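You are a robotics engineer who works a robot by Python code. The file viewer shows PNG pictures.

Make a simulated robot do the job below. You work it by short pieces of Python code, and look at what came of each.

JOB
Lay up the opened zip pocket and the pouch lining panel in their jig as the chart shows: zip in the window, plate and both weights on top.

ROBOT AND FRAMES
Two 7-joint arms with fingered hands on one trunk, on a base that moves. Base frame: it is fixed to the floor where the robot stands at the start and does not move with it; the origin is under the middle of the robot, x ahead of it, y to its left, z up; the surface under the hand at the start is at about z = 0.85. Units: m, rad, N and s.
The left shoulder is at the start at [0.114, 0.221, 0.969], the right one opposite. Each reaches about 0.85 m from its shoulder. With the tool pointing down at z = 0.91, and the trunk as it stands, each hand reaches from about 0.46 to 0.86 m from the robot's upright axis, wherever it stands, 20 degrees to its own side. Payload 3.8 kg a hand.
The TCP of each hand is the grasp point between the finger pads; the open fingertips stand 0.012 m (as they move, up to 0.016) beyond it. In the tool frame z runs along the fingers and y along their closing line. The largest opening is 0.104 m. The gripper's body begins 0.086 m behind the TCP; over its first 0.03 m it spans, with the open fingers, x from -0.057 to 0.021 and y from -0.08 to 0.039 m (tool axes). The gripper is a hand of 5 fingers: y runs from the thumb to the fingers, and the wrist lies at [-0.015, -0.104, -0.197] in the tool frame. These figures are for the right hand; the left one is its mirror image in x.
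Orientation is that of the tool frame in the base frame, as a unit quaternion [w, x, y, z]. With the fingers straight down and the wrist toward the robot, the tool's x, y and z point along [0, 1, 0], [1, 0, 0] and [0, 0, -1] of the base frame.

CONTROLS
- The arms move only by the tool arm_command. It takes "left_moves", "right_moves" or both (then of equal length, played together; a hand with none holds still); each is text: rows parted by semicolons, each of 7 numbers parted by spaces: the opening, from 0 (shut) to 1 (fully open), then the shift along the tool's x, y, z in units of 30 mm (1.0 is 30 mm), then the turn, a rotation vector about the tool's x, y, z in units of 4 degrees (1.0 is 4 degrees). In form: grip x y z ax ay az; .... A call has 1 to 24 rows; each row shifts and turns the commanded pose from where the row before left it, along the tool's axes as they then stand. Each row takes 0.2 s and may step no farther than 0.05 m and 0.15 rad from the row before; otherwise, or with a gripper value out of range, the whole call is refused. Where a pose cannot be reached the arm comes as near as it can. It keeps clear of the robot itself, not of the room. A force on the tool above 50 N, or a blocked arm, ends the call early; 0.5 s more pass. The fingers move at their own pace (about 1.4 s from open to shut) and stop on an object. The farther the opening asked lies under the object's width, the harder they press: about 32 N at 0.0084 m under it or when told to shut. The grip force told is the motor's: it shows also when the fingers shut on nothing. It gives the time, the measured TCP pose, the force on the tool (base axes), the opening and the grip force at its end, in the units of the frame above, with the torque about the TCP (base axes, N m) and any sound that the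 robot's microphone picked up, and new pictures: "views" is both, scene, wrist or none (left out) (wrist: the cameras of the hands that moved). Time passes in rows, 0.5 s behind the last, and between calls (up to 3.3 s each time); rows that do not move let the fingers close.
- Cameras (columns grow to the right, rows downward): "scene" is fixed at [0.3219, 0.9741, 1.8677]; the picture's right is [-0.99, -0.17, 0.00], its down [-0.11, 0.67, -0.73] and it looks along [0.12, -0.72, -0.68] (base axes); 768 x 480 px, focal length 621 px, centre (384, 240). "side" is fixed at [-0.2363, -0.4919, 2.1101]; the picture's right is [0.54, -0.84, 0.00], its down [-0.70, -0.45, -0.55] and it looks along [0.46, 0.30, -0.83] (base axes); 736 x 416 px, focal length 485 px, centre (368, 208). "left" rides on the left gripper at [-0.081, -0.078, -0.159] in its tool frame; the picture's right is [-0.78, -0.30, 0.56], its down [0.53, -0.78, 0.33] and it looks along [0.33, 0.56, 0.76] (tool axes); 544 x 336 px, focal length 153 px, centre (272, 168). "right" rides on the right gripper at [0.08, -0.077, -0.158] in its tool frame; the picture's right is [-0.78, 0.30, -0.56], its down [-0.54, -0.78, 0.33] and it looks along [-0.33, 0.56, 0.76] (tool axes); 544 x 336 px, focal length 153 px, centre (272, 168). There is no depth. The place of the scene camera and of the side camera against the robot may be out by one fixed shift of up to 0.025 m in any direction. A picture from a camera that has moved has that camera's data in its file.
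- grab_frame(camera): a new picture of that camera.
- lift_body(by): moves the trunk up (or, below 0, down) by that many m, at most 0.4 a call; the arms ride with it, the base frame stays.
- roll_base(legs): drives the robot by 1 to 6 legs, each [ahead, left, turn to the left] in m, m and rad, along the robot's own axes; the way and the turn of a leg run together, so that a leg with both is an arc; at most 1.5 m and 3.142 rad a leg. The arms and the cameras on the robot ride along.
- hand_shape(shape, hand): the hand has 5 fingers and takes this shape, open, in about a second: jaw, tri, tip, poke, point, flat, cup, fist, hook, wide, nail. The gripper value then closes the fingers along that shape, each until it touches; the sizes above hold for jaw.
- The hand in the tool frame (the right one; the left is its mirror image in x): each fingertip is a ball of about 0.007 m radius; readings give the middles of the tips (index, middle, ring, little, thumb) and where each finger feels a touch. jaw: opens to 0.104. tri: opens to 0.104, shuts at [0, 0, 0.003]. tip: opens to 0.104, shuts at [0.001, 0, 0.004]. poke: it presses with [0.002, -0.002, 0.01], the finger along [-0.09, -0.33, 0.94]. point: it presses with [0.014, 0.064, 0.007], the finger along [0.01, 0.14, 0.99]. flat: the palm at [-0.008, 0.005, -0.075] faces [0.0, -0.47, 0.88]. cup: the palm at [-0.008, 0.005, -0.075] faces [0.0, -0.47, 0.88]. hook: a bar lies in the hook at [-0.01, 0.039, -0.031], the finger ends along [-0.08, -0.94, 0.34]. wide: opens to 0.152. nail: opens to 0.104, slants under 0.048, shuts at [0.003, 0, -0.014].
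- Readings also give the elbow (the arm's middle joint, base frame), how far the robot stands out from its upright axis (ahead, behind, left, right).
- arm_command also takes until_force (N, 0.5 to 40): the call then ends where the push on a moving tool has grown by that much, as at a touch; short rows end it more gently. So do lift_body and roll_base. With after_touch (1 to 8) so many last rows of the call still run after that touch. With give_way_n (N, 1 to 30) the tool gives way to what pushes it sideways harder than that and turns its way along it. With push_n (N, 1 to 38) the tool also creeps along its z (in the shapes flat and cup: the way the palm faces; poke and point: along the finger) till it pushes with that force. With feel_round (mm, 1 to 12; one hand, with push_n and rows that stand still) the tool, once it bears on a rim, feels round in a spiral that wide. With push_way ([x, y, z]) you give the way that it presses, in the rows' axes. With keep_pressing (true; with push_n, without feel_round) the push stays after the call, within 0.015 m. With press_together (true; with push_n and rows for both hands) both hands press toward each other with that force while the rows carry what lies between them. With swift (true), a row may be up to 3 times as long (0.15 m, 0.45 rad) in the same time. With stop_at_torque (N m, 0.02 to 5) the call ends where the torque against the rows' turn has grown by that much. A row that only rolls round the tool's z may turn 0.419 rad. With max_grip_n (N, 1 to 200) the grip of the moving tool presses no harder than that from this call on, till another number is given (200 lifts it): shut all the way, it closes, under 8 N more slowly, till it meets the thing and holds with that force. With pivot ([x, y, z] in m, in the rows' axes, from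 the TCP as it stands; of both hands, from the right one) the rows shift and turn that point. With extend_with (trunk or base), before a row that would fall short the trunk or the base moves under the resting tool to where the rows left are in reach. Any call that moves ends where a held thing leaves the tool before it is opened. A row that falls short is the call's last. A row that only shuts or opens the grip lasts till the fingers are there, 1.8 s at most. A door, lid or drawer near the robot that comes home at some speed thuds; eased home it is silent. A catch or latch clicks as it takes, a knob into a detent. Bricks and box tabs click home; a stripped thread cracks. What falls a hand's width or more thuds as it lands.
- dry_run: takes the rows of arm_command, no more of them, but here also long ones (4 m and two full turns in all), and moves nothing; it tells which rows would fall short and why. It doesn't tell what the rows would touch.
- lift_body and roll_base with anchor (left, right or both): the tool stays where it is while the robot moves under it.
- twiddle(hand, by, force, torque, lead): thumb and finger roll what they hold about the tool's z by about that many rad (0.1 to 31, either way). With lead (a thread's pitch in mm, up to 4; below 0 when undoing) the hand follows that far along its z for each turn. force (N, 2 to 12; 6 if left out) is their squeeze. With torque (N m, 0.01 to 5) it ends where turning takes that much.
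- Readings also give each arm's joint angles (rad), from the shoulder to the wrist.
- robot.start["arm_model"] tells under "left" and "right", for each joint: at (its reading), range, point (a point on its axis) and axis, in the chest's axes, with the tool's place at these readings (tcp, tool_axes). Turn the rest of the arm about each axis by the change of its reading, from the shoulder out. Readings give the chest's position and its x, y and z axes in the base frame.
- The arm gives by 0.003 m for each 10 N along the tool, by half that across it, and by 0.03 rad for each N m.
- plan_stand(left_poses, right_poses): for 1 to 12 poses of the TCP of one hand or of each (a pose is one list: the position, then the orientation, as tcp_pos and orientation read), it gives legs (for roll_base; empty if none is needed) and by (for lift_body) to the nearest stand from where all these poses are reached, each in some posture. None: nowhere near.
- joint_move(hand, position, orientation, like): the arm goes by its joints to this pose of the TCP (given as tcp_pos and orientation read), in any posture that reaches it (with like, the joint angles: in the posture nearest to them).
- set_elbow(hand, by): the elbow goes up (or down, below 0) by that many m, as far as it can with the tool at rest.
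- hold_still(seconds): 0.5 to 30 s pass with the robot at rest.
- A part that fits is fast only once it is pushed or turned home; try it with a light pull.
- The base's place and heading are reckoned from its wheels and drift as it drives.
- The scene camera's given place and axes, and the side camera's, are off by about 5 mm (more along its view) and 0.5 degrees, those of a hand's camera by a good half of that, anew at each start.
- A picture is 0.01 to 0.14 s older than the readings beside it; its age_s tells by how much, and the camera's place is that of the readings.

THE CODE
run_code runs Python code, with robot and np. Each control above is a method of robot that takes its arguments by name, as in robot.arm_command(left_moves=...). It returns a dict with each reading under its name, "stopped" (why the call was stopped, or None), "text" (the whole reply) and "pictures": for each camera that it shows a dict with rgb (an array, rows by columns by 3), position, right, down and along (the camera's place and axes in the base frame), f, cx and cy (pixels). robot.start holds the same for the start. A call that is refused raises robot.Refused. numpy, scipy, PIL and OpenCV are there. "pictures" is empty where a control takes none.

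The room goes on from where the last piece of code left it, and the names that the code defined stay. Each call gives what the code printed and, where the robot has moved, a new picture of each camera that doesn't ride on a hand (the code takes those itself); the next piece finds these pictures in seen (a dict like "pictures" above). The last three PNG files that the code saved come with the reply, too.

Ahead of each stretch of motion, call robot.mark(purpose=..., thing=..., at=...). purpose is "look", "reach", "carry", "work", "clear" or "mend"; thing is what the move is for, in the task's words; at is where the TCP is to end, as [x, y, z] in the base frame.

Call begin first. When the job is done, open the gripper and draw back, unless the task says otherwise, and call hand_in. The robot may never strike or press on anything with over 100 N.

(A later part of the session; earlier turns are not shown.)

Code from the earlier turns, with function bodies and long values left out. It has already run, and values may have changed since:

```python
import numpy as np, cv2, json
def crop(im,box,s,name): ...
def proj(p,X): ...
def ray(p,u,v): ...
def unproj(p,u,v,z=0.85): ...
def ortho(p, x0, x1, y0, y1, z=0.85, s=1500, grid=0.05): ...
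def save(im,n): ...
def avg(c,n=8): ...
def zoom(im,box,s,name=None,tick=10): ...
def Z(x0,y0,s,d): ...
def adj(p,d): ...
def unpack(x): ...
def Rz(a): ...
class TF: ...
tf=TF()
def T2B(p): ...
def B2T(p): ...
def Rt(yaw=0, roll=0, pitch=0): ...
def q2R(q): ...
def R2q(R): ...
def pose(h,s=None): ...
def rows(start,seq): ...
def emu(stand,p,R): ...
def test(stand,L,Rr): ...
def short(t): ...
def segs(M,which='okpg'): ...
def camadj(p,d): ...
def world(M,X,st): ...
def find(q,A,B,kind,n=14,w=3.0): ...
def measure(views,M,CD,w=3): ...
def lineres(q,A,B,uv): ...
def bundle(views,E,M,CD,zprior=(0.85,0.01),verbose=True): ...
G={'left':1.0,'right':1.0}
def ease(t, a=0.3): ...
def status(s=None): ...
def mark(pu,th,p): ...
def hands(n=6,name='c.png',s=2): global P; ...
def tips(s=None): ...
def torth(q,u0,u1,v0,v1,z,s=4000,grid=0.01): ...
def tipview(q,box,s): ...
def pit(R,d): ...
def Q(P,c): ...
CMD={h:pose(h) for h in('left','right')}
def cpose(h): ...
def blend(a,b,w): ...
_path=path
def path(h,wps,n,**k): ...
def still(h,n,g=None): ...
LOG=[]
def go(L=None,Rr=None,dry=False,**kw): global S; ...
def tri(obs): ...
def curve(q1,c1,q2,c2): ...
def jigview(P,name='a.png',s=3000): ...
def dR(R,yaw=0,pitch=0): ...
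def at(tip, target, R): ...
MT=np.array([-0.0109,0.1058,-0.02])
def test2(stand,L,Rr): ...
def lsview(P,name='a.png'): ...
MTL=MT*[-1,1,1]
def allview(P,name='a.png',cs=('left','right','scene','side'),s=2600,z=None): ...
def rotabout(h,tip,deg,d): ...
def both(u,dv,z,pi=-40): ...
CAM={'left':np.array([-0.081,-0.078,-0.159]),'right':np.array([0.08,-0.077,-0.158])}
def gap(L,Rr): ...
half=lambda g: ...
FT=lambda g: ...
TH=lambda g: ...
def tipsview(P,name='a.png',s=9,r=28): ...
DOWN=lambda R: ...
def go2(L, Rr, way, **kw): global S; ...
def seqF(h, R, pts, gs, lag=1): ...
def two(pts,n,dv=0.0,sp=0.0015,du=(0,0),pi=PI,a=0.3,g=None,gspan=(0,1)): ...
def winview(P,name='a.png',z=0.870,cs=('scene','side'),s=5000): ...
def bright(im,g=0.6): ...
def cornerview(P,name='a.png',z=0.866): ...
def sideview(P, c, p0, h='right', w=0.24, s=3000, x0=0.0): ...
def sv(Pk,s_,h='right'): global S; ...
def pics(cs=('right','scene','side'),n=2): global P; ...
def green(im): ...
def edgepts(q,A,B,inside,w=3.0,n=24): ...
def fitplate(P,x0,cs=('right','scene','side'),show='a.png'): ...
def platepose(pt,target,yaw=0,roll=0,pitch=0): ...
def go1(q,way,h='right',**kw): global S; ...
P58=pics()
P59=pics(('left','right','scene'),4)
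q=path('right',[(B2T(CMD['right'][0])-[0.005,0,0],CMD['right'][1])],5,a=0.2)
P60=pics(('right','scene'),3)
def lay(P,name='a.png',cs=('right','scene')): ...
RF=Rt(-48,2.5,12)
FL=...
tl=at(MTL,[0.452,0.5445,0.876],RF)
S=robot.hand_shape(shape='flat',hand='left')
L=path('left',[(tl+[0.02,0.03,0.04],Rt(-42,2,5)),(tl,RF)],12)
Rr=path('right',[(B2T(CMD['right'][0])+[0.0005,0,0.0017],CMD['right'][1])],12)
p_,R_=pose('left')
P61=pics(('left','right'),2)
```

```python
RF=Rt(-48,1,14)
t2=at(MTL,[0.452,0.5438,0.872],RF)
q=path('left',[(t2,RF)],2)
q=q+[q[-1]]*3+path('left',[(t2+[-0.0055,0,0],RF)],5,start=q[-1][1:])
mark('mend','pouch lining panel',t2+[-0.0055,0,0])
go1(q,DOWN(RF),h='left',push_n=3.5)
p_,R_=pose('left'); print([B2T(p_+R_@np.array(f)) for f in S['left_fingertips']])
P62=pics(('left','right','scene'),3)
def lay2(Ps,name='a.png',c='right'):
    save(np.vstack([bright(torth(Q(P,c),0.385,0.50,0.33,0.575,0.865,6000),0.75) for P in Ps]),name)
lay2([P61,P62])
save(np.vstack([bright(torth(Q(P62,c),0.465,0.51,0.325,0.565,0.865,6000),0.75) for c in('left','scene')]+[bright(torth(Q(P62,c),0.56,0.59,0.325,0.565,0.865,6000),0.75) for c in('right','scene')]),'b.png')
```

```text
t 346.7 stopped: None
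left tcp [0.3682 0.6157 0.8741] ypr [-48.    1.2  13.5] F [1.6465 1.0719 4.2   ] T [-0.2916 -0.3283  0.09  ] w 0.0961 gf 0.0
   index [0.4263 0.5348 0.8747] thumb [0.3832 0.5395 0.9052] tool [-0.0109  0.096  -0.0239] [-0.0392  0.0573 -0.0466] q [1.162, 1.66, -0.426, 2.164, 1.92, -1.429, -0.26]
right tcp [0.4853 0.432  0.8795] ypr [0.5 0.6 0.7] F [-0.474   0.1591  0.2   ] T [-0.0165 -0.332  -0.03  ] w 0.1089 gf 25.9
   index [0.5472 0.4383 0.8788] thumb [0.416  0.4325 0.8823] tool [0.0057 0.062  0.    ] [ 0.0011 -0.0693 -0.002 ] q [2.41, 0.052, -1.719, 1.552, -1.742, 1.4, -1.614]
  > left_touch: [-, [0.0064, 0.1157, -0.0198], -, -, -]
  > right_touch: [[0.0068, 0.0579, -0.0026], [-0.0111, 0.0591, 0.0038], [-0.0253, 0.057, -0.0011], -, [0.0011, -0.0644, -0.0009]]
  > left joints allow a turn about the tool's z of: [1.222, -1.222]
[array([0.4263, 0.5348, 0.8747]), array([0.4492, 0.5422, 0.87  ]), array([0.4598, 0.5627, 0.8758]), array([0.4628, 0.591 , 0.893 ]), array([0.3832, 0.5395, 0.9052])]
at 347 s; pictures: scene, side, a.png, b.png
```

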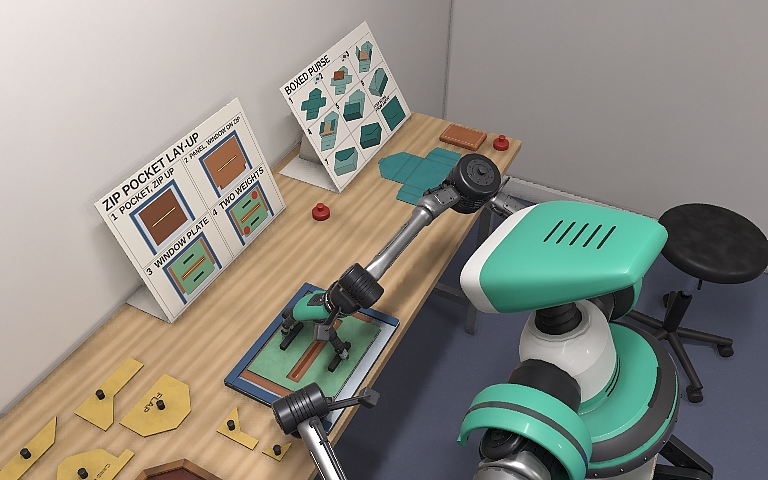

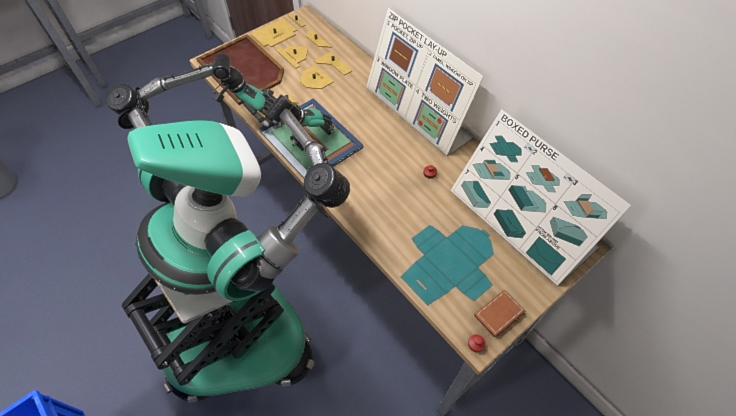

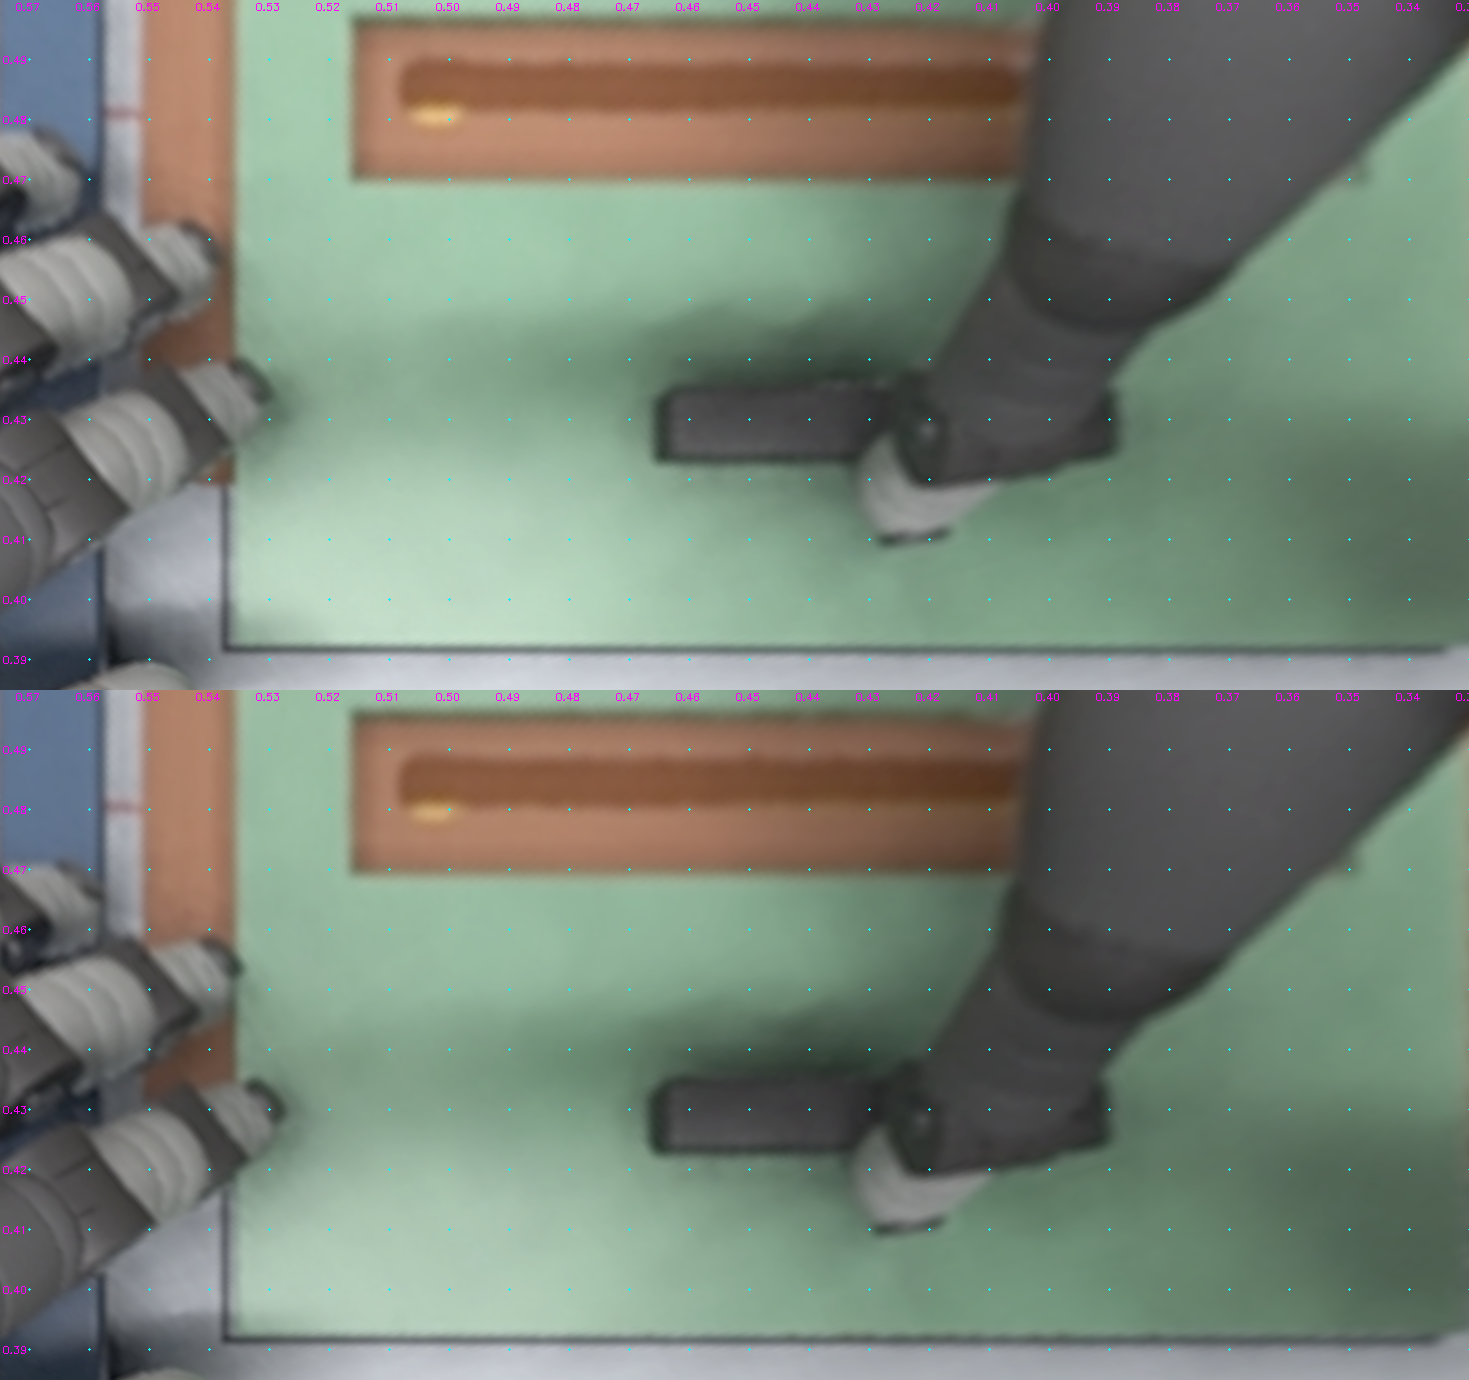

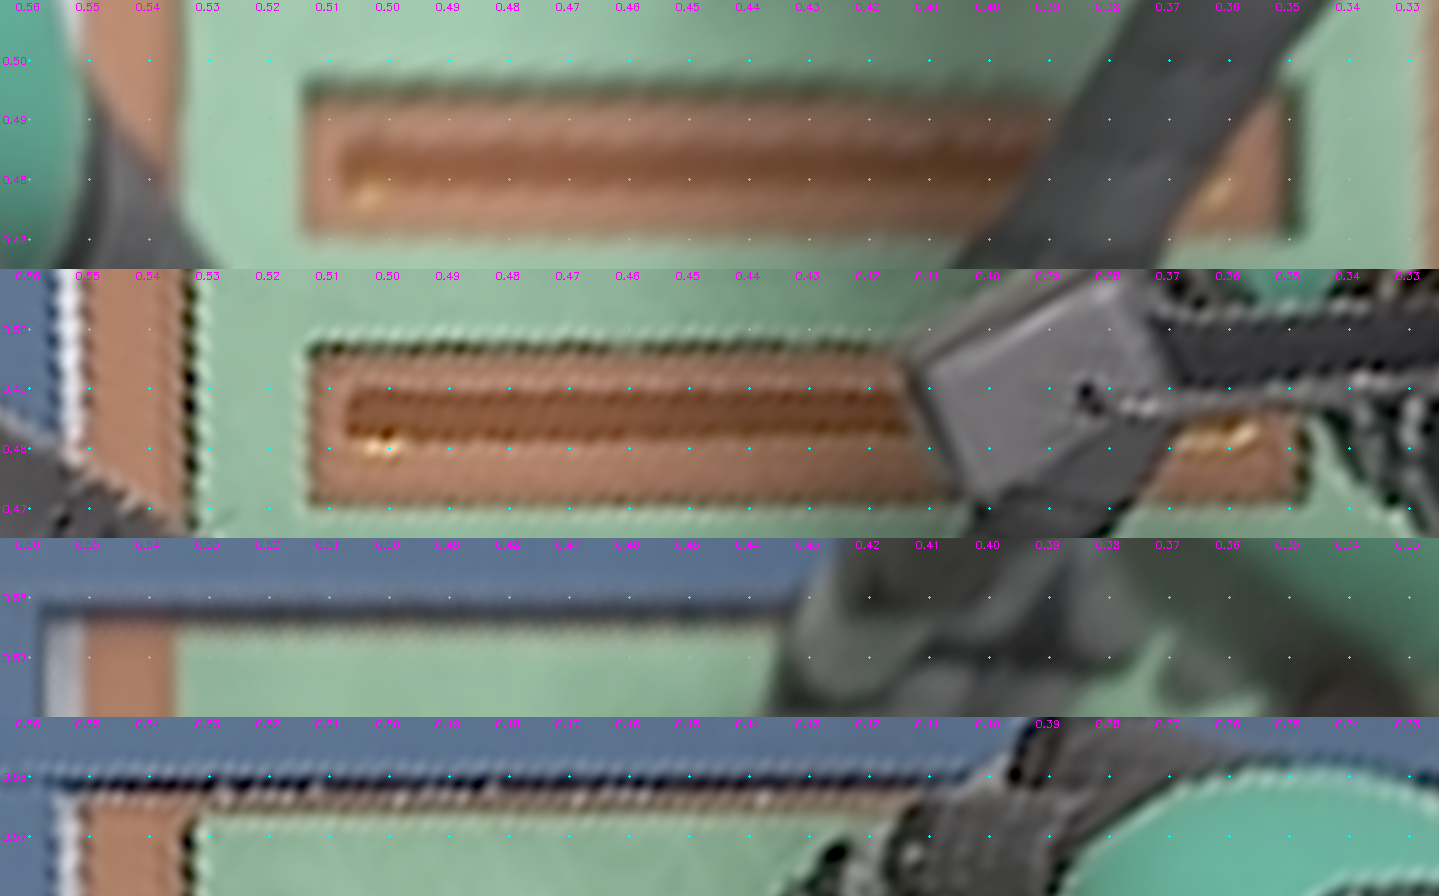

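```python
RF=Rt(-28,-1,22)
t3=at(MTL,[0.455,0.5462,0.8725],RF)
up=B2T(CMD['left'][0])+[0,0.001,0.007]
q=path('left',[(up,CMD['left'][1]),(t3+[0,0,0.005],RF),(t3,RF)],7)
print('gap',gap(q,still('right',7)),[B2T(T2B(t3)+RF@f) for f in FL],min(B2T(p+R@f)[2] for g,p,R in q for f in FL))
go(q,None,dry=True)
```

```text
gap 0.10681407169609405 [array([0.4388, 0.5298, 0.8819]), array([0.4548, 0.5456, 0.8714]), array([0.4606, 0.5685, 0.8785]), array([0.4554, 0.5961, 0.898 ]), array([0.4009, 0.5182, 0.9163])] 0.8704977896403475
left max step 0.0122
every row is in reach
at 347 s; pictures: scene, side
```

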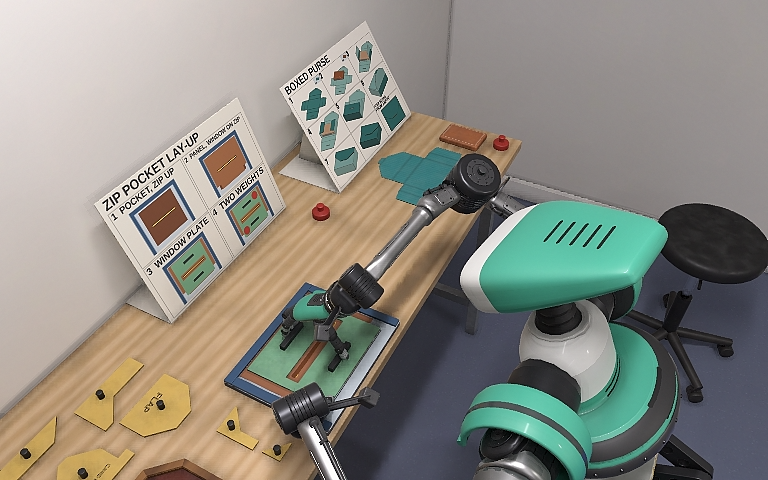

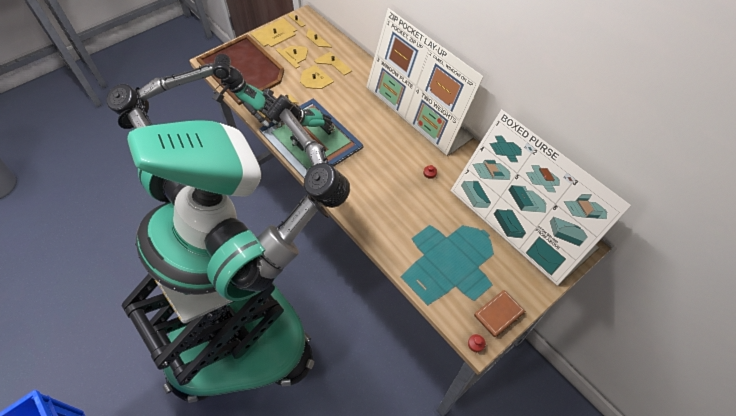

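```python
def tpath(h,tip,wps,n,a=0.3):
    # like path, but the waypoints are places of a tool point
    p0,R0_=CMD[h]; q=_path(h,wps,n,a=a,start=(p0+R0_@tip,R0_))
    return [(g,p-R@tip,R) for g,p,R in q]
f0=B2T(CMD['left'][0]+CMD['left'][1]@MTL); print(f0)
q=tpath('left',MTL,[(f0+[0.001,0.001,0.008],CMD['left'][1]),([0.455,0.5462,0.878],RF),([0.455,0.5462,0.8735],RF)],7)
go(q,None)
p_,R_=pose('left'); print([B2T(p_+R_@np.array(f)) for f in S['left_fingertips']])
t3=B2T(CMD['left'][0])
q=still('left',4)+path('left',[(t3+[-0.006,0,0],CMD['left'][1])],5)
mark('mend','pouch lining panel',t3+[-0.006,0,0])
go1(q,DOWN(RF),h='left',push_n=4)
p_,R_=pose('left'); print([B2T(p_+R_@np.array(f)) for f in S['left_fingertips']],[B2T(p_+R_@np.array(f)) for f in (S.get('left_touch') or []) if f])
P63=pics(('left','right','scene'),3)
lay2([P62,P63])
save(np.vstack([bright(torth(Q(P63,c),0.465,0.51,0.325,0.565,0.865,6000),0.75) for c in('left','scene')]+[bright(torth(Q(P63,c),0.56,0.59,0.325,0.565,0.865,6000),0.75) for c in('right','scene')]),'b.png')
```

```text
[0.4465 0.5438 0.8668]
t 348.5 stopped: None
left tcp [0.3582 0.5857 0.8948] ypr [-28.   -0.6  22. ] F [-0.442   0.3804  0.4   ] T [ 0.0158 -0.0158 -0.01  ] w 0.0961 gf 0.2
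   index [0.4394 0.5299 0.8812] thumb [0.4021 0.5181 0.917 ] tool [-0.0109  0.096  -0.0239] [-0.0392  0.0573 -0.0466] q [1.33, 1.3, -0.41, 2.175, 1.693, -1.868, 0.311]
right tcp [0.4853 0.4321 0.8797] ypr [0.6 0.7 0.9] F [-0.7274 -0.0302  1.6   ] T [-0.0256 -0.1454  0.02  ] w 0.1089 gf 26.5
   index [0.5472 0.4385 0.8788] thumb [0.416  0.4325 0.8828] tool [0.0057 0.062  0.    ] [ 0.0011 -0.0693 -0.002 ] q [2.41, 0.052, -1.717, 1.55, -1.738, 1.401, -1.618]
  > right_touch: [[0.0064, 0.0577, -0.0018], [-0.0116, 0.0584, 0.0044], [-0.0276, 0.0568, -0.0006], -, [0.0002, -0.0638, -0.0012]]
  > left joints allow a turn about the tool's z of: [2.094, -0.698]
[array([0.4394, 0.5299, 0.8812]), array([0.4565, 0.546 , 0.8729]), array([0.4614, 0.5675, 0.8805]), array([0.4572, 0.5943, 0.8997]), array([0.4021, 0.5181, 0.917 ])]
t 350.8 stopped: None
left tcp [0.3533 0.5846 0.8884] ypr [-27.9  -1.   21.1] F [ 1.3913 -0.066   3.5   ] T [-0.0956 -0.3477  0.06  ] w 0.0961 gf 0.1
   index [0.4348 0.5288 0.8763] thumb [0.3972 0.5174 0.9119] tool [-0.0109  0.096  -0.0239] [-0.0392  0.0573 -0.0466] q [1.281, 1.36, -0.386, 2.204, 1.717, -1.805, 0.305]
right tcp [0.4852 0.432  0.8797] ypr [0.6 0.7 0.9] F [-0.696  -0.1251  1.6   ] T [-0.0003 -0.1581 -0.04  ] w 0.1089 gf 26.1
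   index [0.5471 0.4384 0.8788] thumb [0.4159 0.4324 0.8828] tool [0.0057 0.062  0.    ] [ 0.0011 -0.0693 -0.002 ] q [2.41, 0.052, -1.717, 1.55, -1.738, 1.401, -1.618]
  > left_touch: [-, [0.0116, 0.1087, -0.0139], -, -, -]
  > right_touch: [[0.0073, 0.0579, -0.0018], [-0.0109, 0.0577, 0.0045], [-0.0267, 0.057, -0.0007], -, [0.0011, -0.0641, -0.0012]]
  > left joints allow a turn about the tool's z of: [1.571, -0.698]
[array([0.4348, 0.5288, 0.8763]), array([0.4531, 0.5436, 0.868 ]), array([0.4566, 0.5664, 0.8754]), array([0.4522, 0.5935, 0.8943]), array([0.3972, 0.5174, 0.9119])] [array([0.4525, 0.5446, 0.862 ])]
at 351 s; pictures: scene, side, a.png, b.png
```

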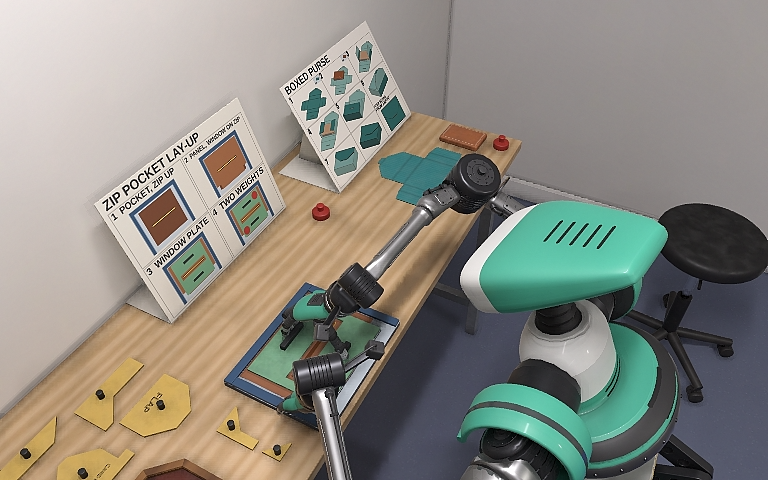

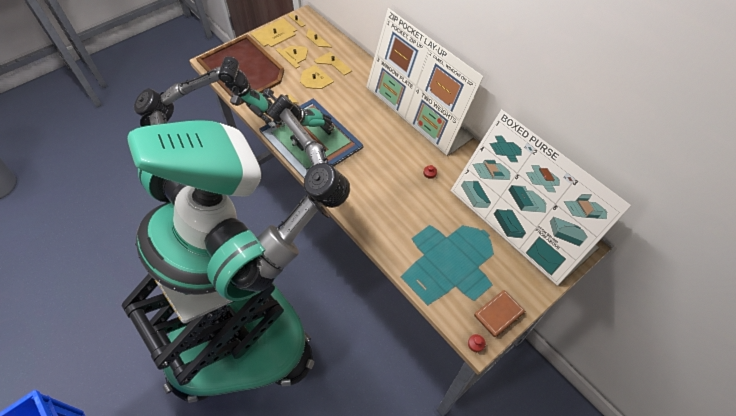

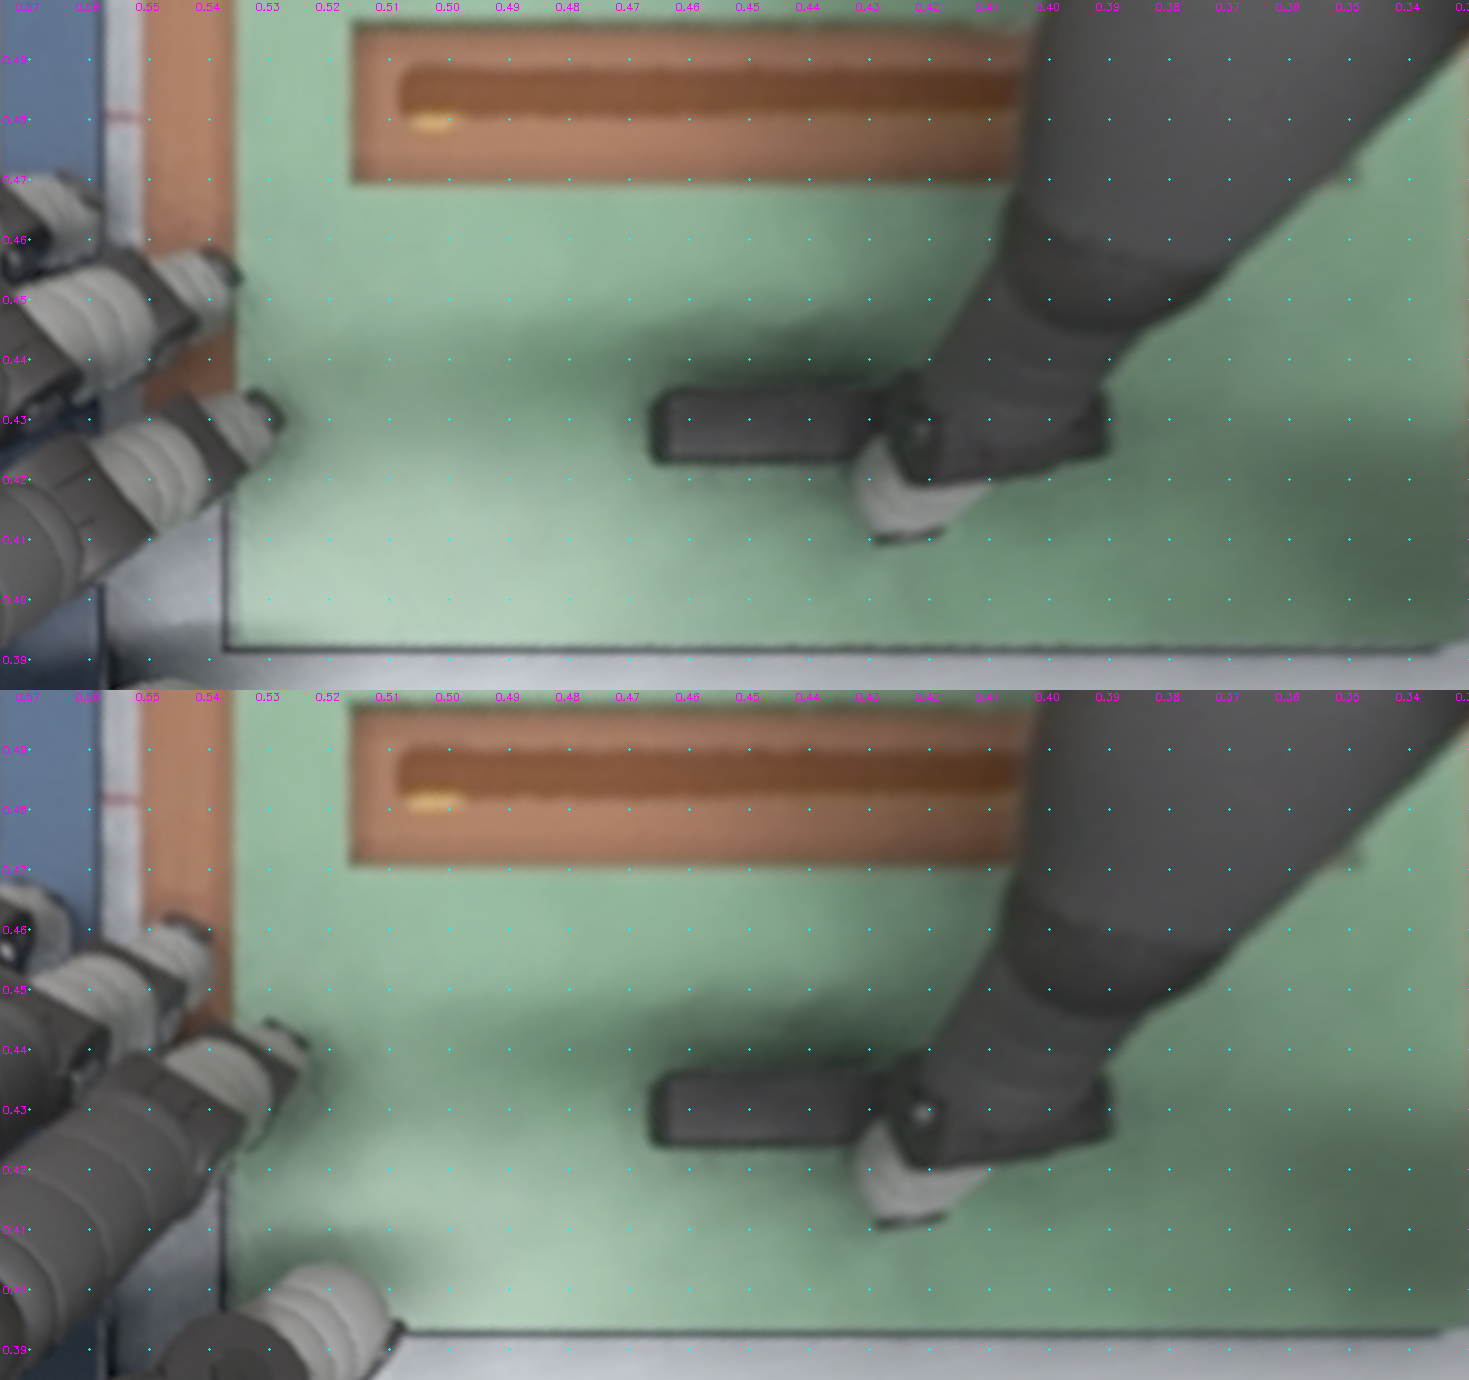

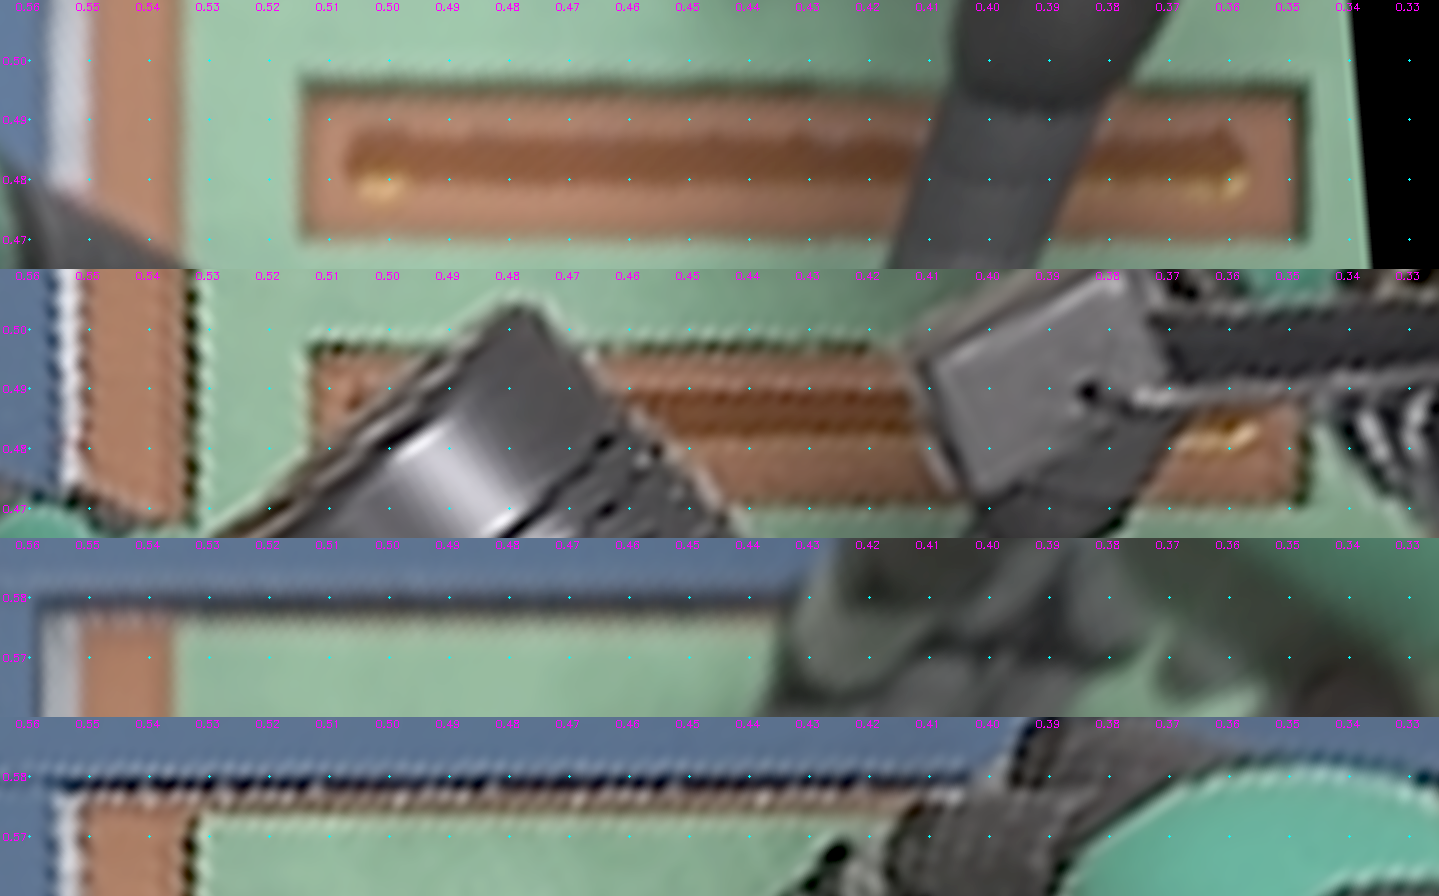

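```python
t3=B2T(CMD['left'][0])
L=still('left',2)+path('left',[(t3+[-0.005,0.0005,-0.0005],CMD['left'][1])],5)
Rr=path('right',[(B2T(CMD['right'][0])+[0,0,0.0018],CMD['right'][1])],2)
L+= [L[-1]]*2; Rr+=[Rr[-1]]*7
c0=Rr[-1][1:]
go(L,Rr); CMD['right']=c0
p_,R_=pose('left'); print([B2T(p_+R_@np.array(f)) for f in S['left_fingertips']],[B2T(p_+R_@np.array(f)) for f in (S.get('left_touch') or []) if f])
P64=pics(('left','right','scene'),3)
lay2([P63,P64])
save(np.vstack([bright(torth(Q(P64,c),0.465,0.51,0.325,0.565,0.865,6000),0.75) for c in('left','scene')]+[bright(torth(Q(P64,c),0.56,0.59,0.325,0.565,0.865,6000),0.75) for c in('right','scene')]),'b.png')
```

```text
t 352.9 stopped: None
left tcp [0.3475 0.5851 0.8899] ypr [-28.2  -0.8  20.9] F [-0.7286 -0.6626  5.    ] T [-0.2318 -0.477  -0.03  ] w 0.0961 gf 0.1
   index [0.4288 0.5289 0.8781] thumb [0.391  0.5177 0.9135] tool [-0.0109  0.096  -0.0239] [-0.0392  0.0573 -0.0466] q [1.264, 1.395, -0.37, 2.224, 1.74, -1.782, 0.302]
right tcp [0.4846 0.4316 0.8804] ypr [0.5 0.7 1. ] F [-0.127  -0.2527 -0.8   ] T [ 0.0063 -0.019   0.    ] w 0.1088 gf 26.0
   index [0.5467 0.4379 0.8791] thumb [0.4153 0.4321 0.8836] tool [0.0057 0.0622 0.0003] [ 0.0011 -0.0693 -0.002 ] q [2.409, 0.052, -1.716, 1.545, -1.733, 1.401, -1.623]
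  > left_mean force: [-0.61, -0.07, 4.73]
  > right_mean force: [-0.28, -0.44, -0.58]
  > right_touch: [[0.0072, 0.0583, -0.002], [-0.0112, 0.0568, 0.0033], [-0.0271, 0.0568, -0.0009], -, [0.0006, -0.0654, -0.0003]]
  > left joints allow a turn about the tool's z of: [1.571, -0.524]
  > right joints allow a turn about the tool's z of: [1.047, -1.047]
[array([0.4288, 0.5289, 0.8781]), array([0.4466, 0.5439, 0.8688]), array([0.4508, 0.5665, 0.8774]), array([0.4464, 0.5935, 0.8962]), array([0.391 , 0.5177, 0.9135])] []
at 353 s; pictures: scene, side, a.png, b.png
```

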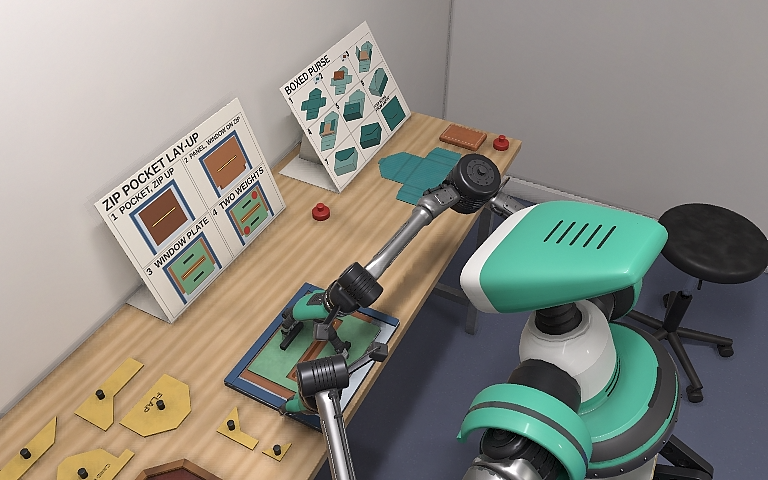

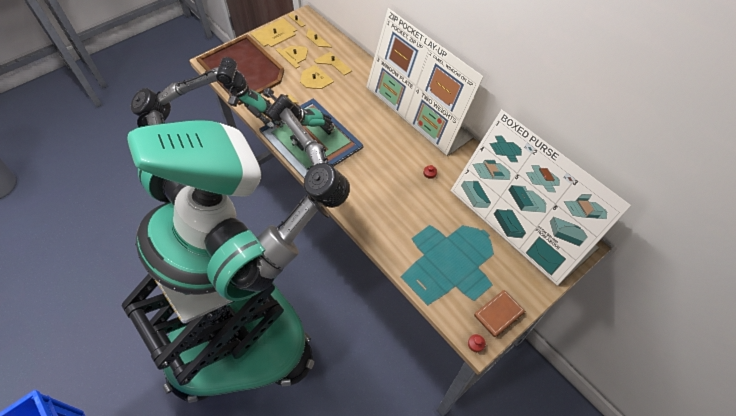

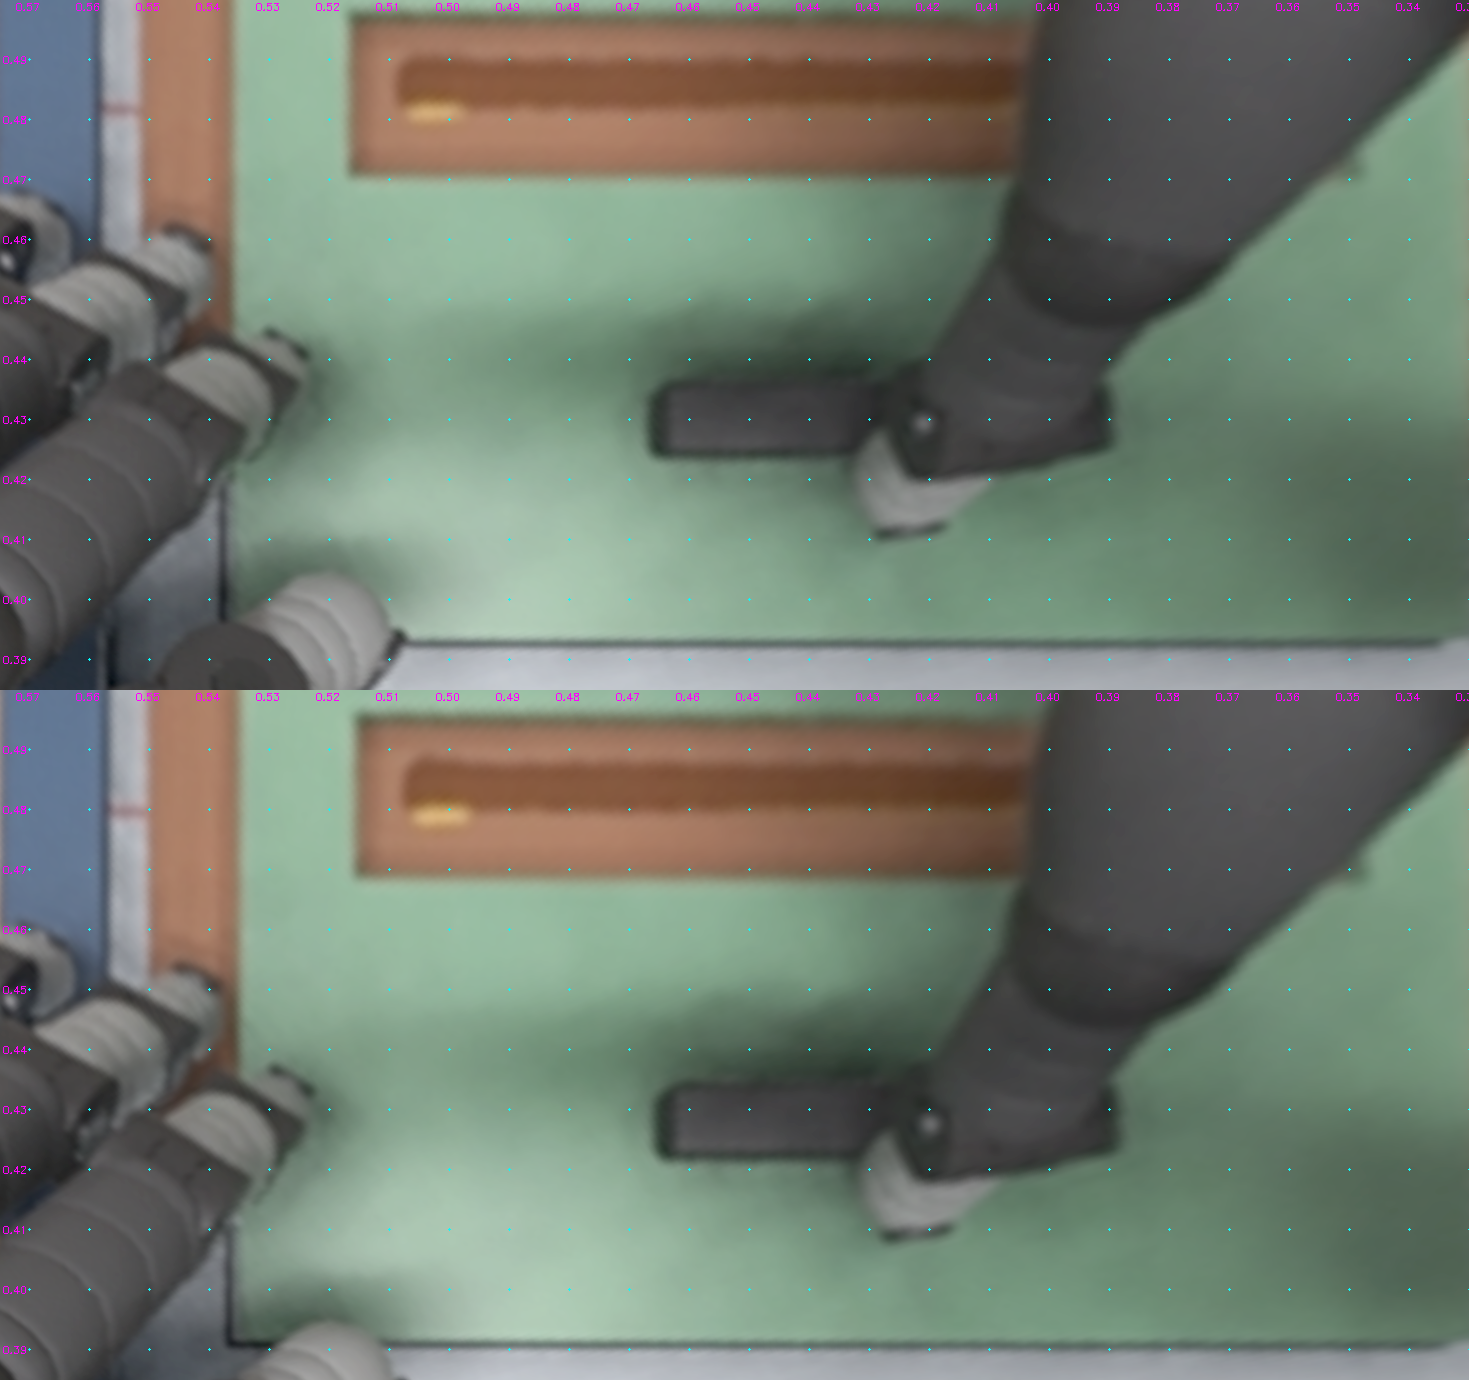

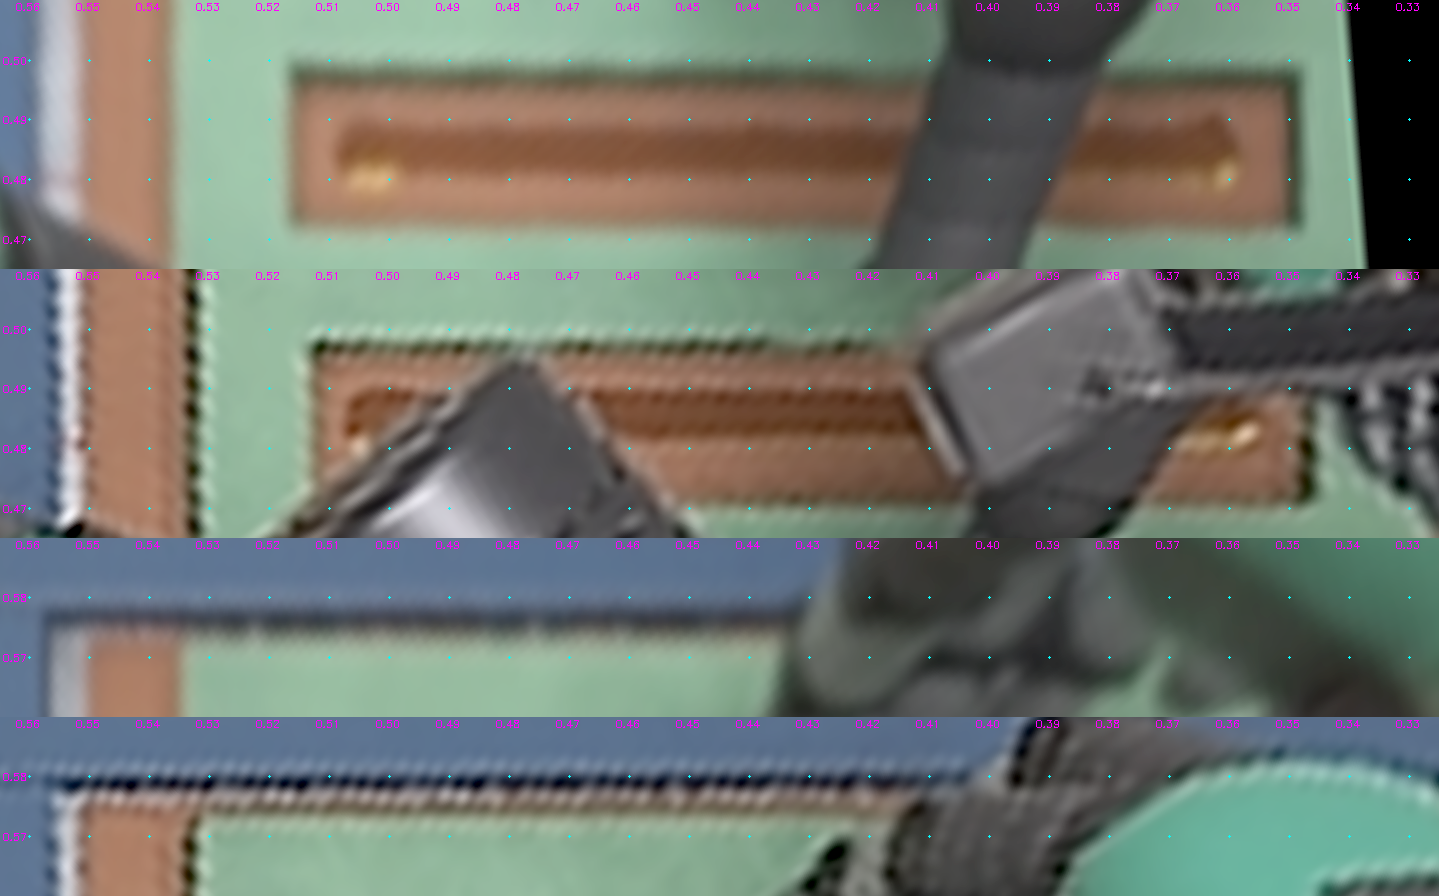

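```python
for s in LOG:
    o=[]
    for h in('left','right'):
        F=Rz(-tf.th)@np.array(s.get(h+'_mean force',s[h+'_force']))
        if F[2]>2: 
            p,R=pose(h,s); ft=np.array([B2T(p+R@np.array(f)) for f in s[h+'_fingertips']]); k=ft[:4,2].argmin()
            o.append(f"{h[0]} {s[h+'_shape']} F={F.round(1)} mu={np.hypot(*F[:2])/F[2]:.2f} tip={ft[k].round(4)} touch={h+'_touch' in s}")
    if o: print(s['clock'],' | '.join(o))
P64['side']=avg('side',4)
save(np.vstack([np.hstack([bright(torth(Q(Pk,c),0.385,0.48,0.50,0.58,0.864,6000),0.7) for c in('left','right','side')]) for Pk in(P58|{'left':P59['left']},P64)]),'a.png')
```

```text
40.7 l tri F=[0.5 0.3 4.7] mu=0.13 tip=[0.7254 0.526  0.8598] touch=True | r tri F=[ 0.  -0.6  4. ] mu=0.16 tip=[0.7317 0.3732 0.8573] touch=True
42.0 l tri F=[-0.1 -0.3  4.6] mu=0.06 tip=[0.6959 0.5294 0.8586] touch=True | r tri F=[ 0.5 -0.2  7.2] mu=0.08 tip=[0.7247 0.3727 0.8589] touch=True
54.4 l tri F=[-0.  -0.6  2.9] mu=0.22 tip=[0.4629 0.513  0.8754] touch=False
61.3 l tri F=[-1.   0.3  2.9] mu=0.34 tip=[0.4969 0.5092 0.8704] touch=True | r tri F=[-0.4 -0.2  2.7] mu=0.15 tip=[0.5072 0.3574 0.8705] touch=True
64.3 l tri F=[-4.2  0.2  5.7] mu=0.73 tip=[0.5096 0.5107 0.8719] touch=True | r tri F=[-1.4  0.1  4.7] mu=0.30 tip=[0.5359 0.3621 0.8714] touch=True
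68.0 l tri F=[0.2 1.2 5.4] mu=0.23 tip=[0.511  0.5054 0.8692] touch=True | r tri F=[ 0.4 -1.5  5.5] mu=0.29 tip=[0.5344 0.3606 0.8703] touch=True
70.9 l tri F=[2.  1.2 8.1] mu=0.28 tip=[0.5172 0.5011 0.8704] touch=True | r tri F=[ 1.4 -2.2  5.7] mu=0.45 tip=[0.5393 0.3611 0.8697] touch=True
79.2 l tri F=[0.3 0.2 4.4] mu=0.08 tip=[0.555  0.4528 0.8697] touch=False
82.6 l tri F=[0.2 0.1 5.6] mu=0.04 tip=[0.5513 0.4593 0.8698] touch=False | r flat F=[ 4.5 -0.5  6.4] mu=0.71 tip=[0.4119 0.4563 0.868 ] touch=True
86.2 l tri F=[-2.7 -2.7  6.6] mu=0.58 tip=[0.5553 0.4578 0.8698] touch=False
89.6 l tri F=[-3.2 -2.3  6.7] mu=0.59 tip=[0.5554 0.4578 0.8698] touch=False | r flat F=[ 7.4 -0.6  4.6] mu=1.61 tip=[0.4178 0.5142 0.8685] touch=False
112.0 l tri F=[ 1.5 -0.8  5. ] mu=0.35 tip=[0.5503 0.36   0.8695] touch=False
115.1 l tri F=[-0.3 -1.6  6.1] mu=0.26 tip=[0.5353 0.3483 0.8695] touch=False | r flat F=[4.4 0.2 6.6] mu=0.66 tip=[0.4101 0.3598 0.8684] touch=True
124.8 l flat F=[-0.4  0.9  2.8] mu=0.37 tip=[0.5205 0.5185 0.8691] touch=False | r flat F=[-0.7 -0.3  3.1] mu=0.24 tip=[0.4027 0.5123 0.8688] touch=False
127.9 l flat F=[-6.4  0.5  6.6] mu=0.97 tip=[0.5323 0.5039 0.8687] touch=True | r flat F=[3.2 0.9 5.9] mu=0.56 tip=[0.4041 0.5127 0.869 ] touch=True
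129.6 l flat F=[-4.  -2.   4.5] mu=0.99 tip=[0.5359 0.5111 0.8683] touch=True | r flat F=[ 0.9 -3.3  7.2] mu=0.47 tip=[0.4044 0.515  0.8676] touch=True
156.6 l flat F=[0.2 0.7 2.3] mu=0.33 tip=[0.5511 0.3669 0.8683] touch=True | r flat F=[-0.3 -0.6  2.1] mu=0.31 tip=[0.4373 0.3645 0.8678] touch=True
159.0 l flat F=[-0.8  2.1  4.2] mu=0.52 tip=[0.5486 0.362  0.8677] touch=True | r flat F=[4.3 1.4 4.5] mu=1.00 tip=[0.421  0.3584 0.8691] touch=True
160.3 l flat F=[-1.4  2.5  3.4] mu=0.84 tip=[0.5469 0.3558 0.8695] touch=True | r flat F=[ 2.5 -1.2  6.4] mu=0.43 tip=[0.4183 0.3573 0.8696] touch=False
193.2 l tri F=[1.4 0.2 4.6] mu=0.31 tip=[0.3892 0.2152 0.8568] touch=False | r tri F=[-0.3 -0.2  4.3] mu=0.07 tip=[0.3903 0.0692 0.8564] touch=False
194.9 l tri F=[ 1.  -0.3  3.6] mu=0.30 tip=[0.3615 0.2174 0.8564] touch=False | r tri F=[0.4 1.  5.1] mu=0.21 tip=[0.3641 0.0695 0.8565] touch=False
200.8 l tri F=[-0.1 -0.6  3.3] mu=0.17 tip=[0.3462 0.2026 0.8578] touch=False | r tri F=[0.1 0.  2.9] mu=0.05 tip=[0.3536 0.0702 0.8575] touch=False
224.5 l tri F=[-1.2 -0.5  4. ] mu=0.33 tip=[0.4066 0.5283 0.8687] touch=True
281.2 r wide F=[1.9 0.2 5.8] mu=0.33 tip=[0.7583 0.2022 0.8617] touch=True
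290.2 r wide F=[ 3.3 -0.3  8.4] mu=0.40 tip=[0.7569 0.204  0.8622] touch=True
316.9 r wide F=[-1.3 -0.4  4.2] mu=0.31 tip=[0.5519 0.4217 0.8754] touch=True
332.5 r wide F=[ 1.2 -0.4  2.8] mu=0.46 tip=[0.5487 0.421  0.8763] touch=True
346.7 l flat F=[1.6 1.1 4.2] mu=0.47 tip=[0.4492 0.5422 0.87  ] touch=True
350.8 l flat F=[ 1.4 -0.1  3.5] mu=0.40 tip=[0.4531 0.5436 0.868 ] touch=True
352.9 l flat F=[-0.6 -0.3  4.7] mu=0.13 tip=[0.4466 0.5439 0.8688] touch=False
at 353 s; pictures: a.png
```

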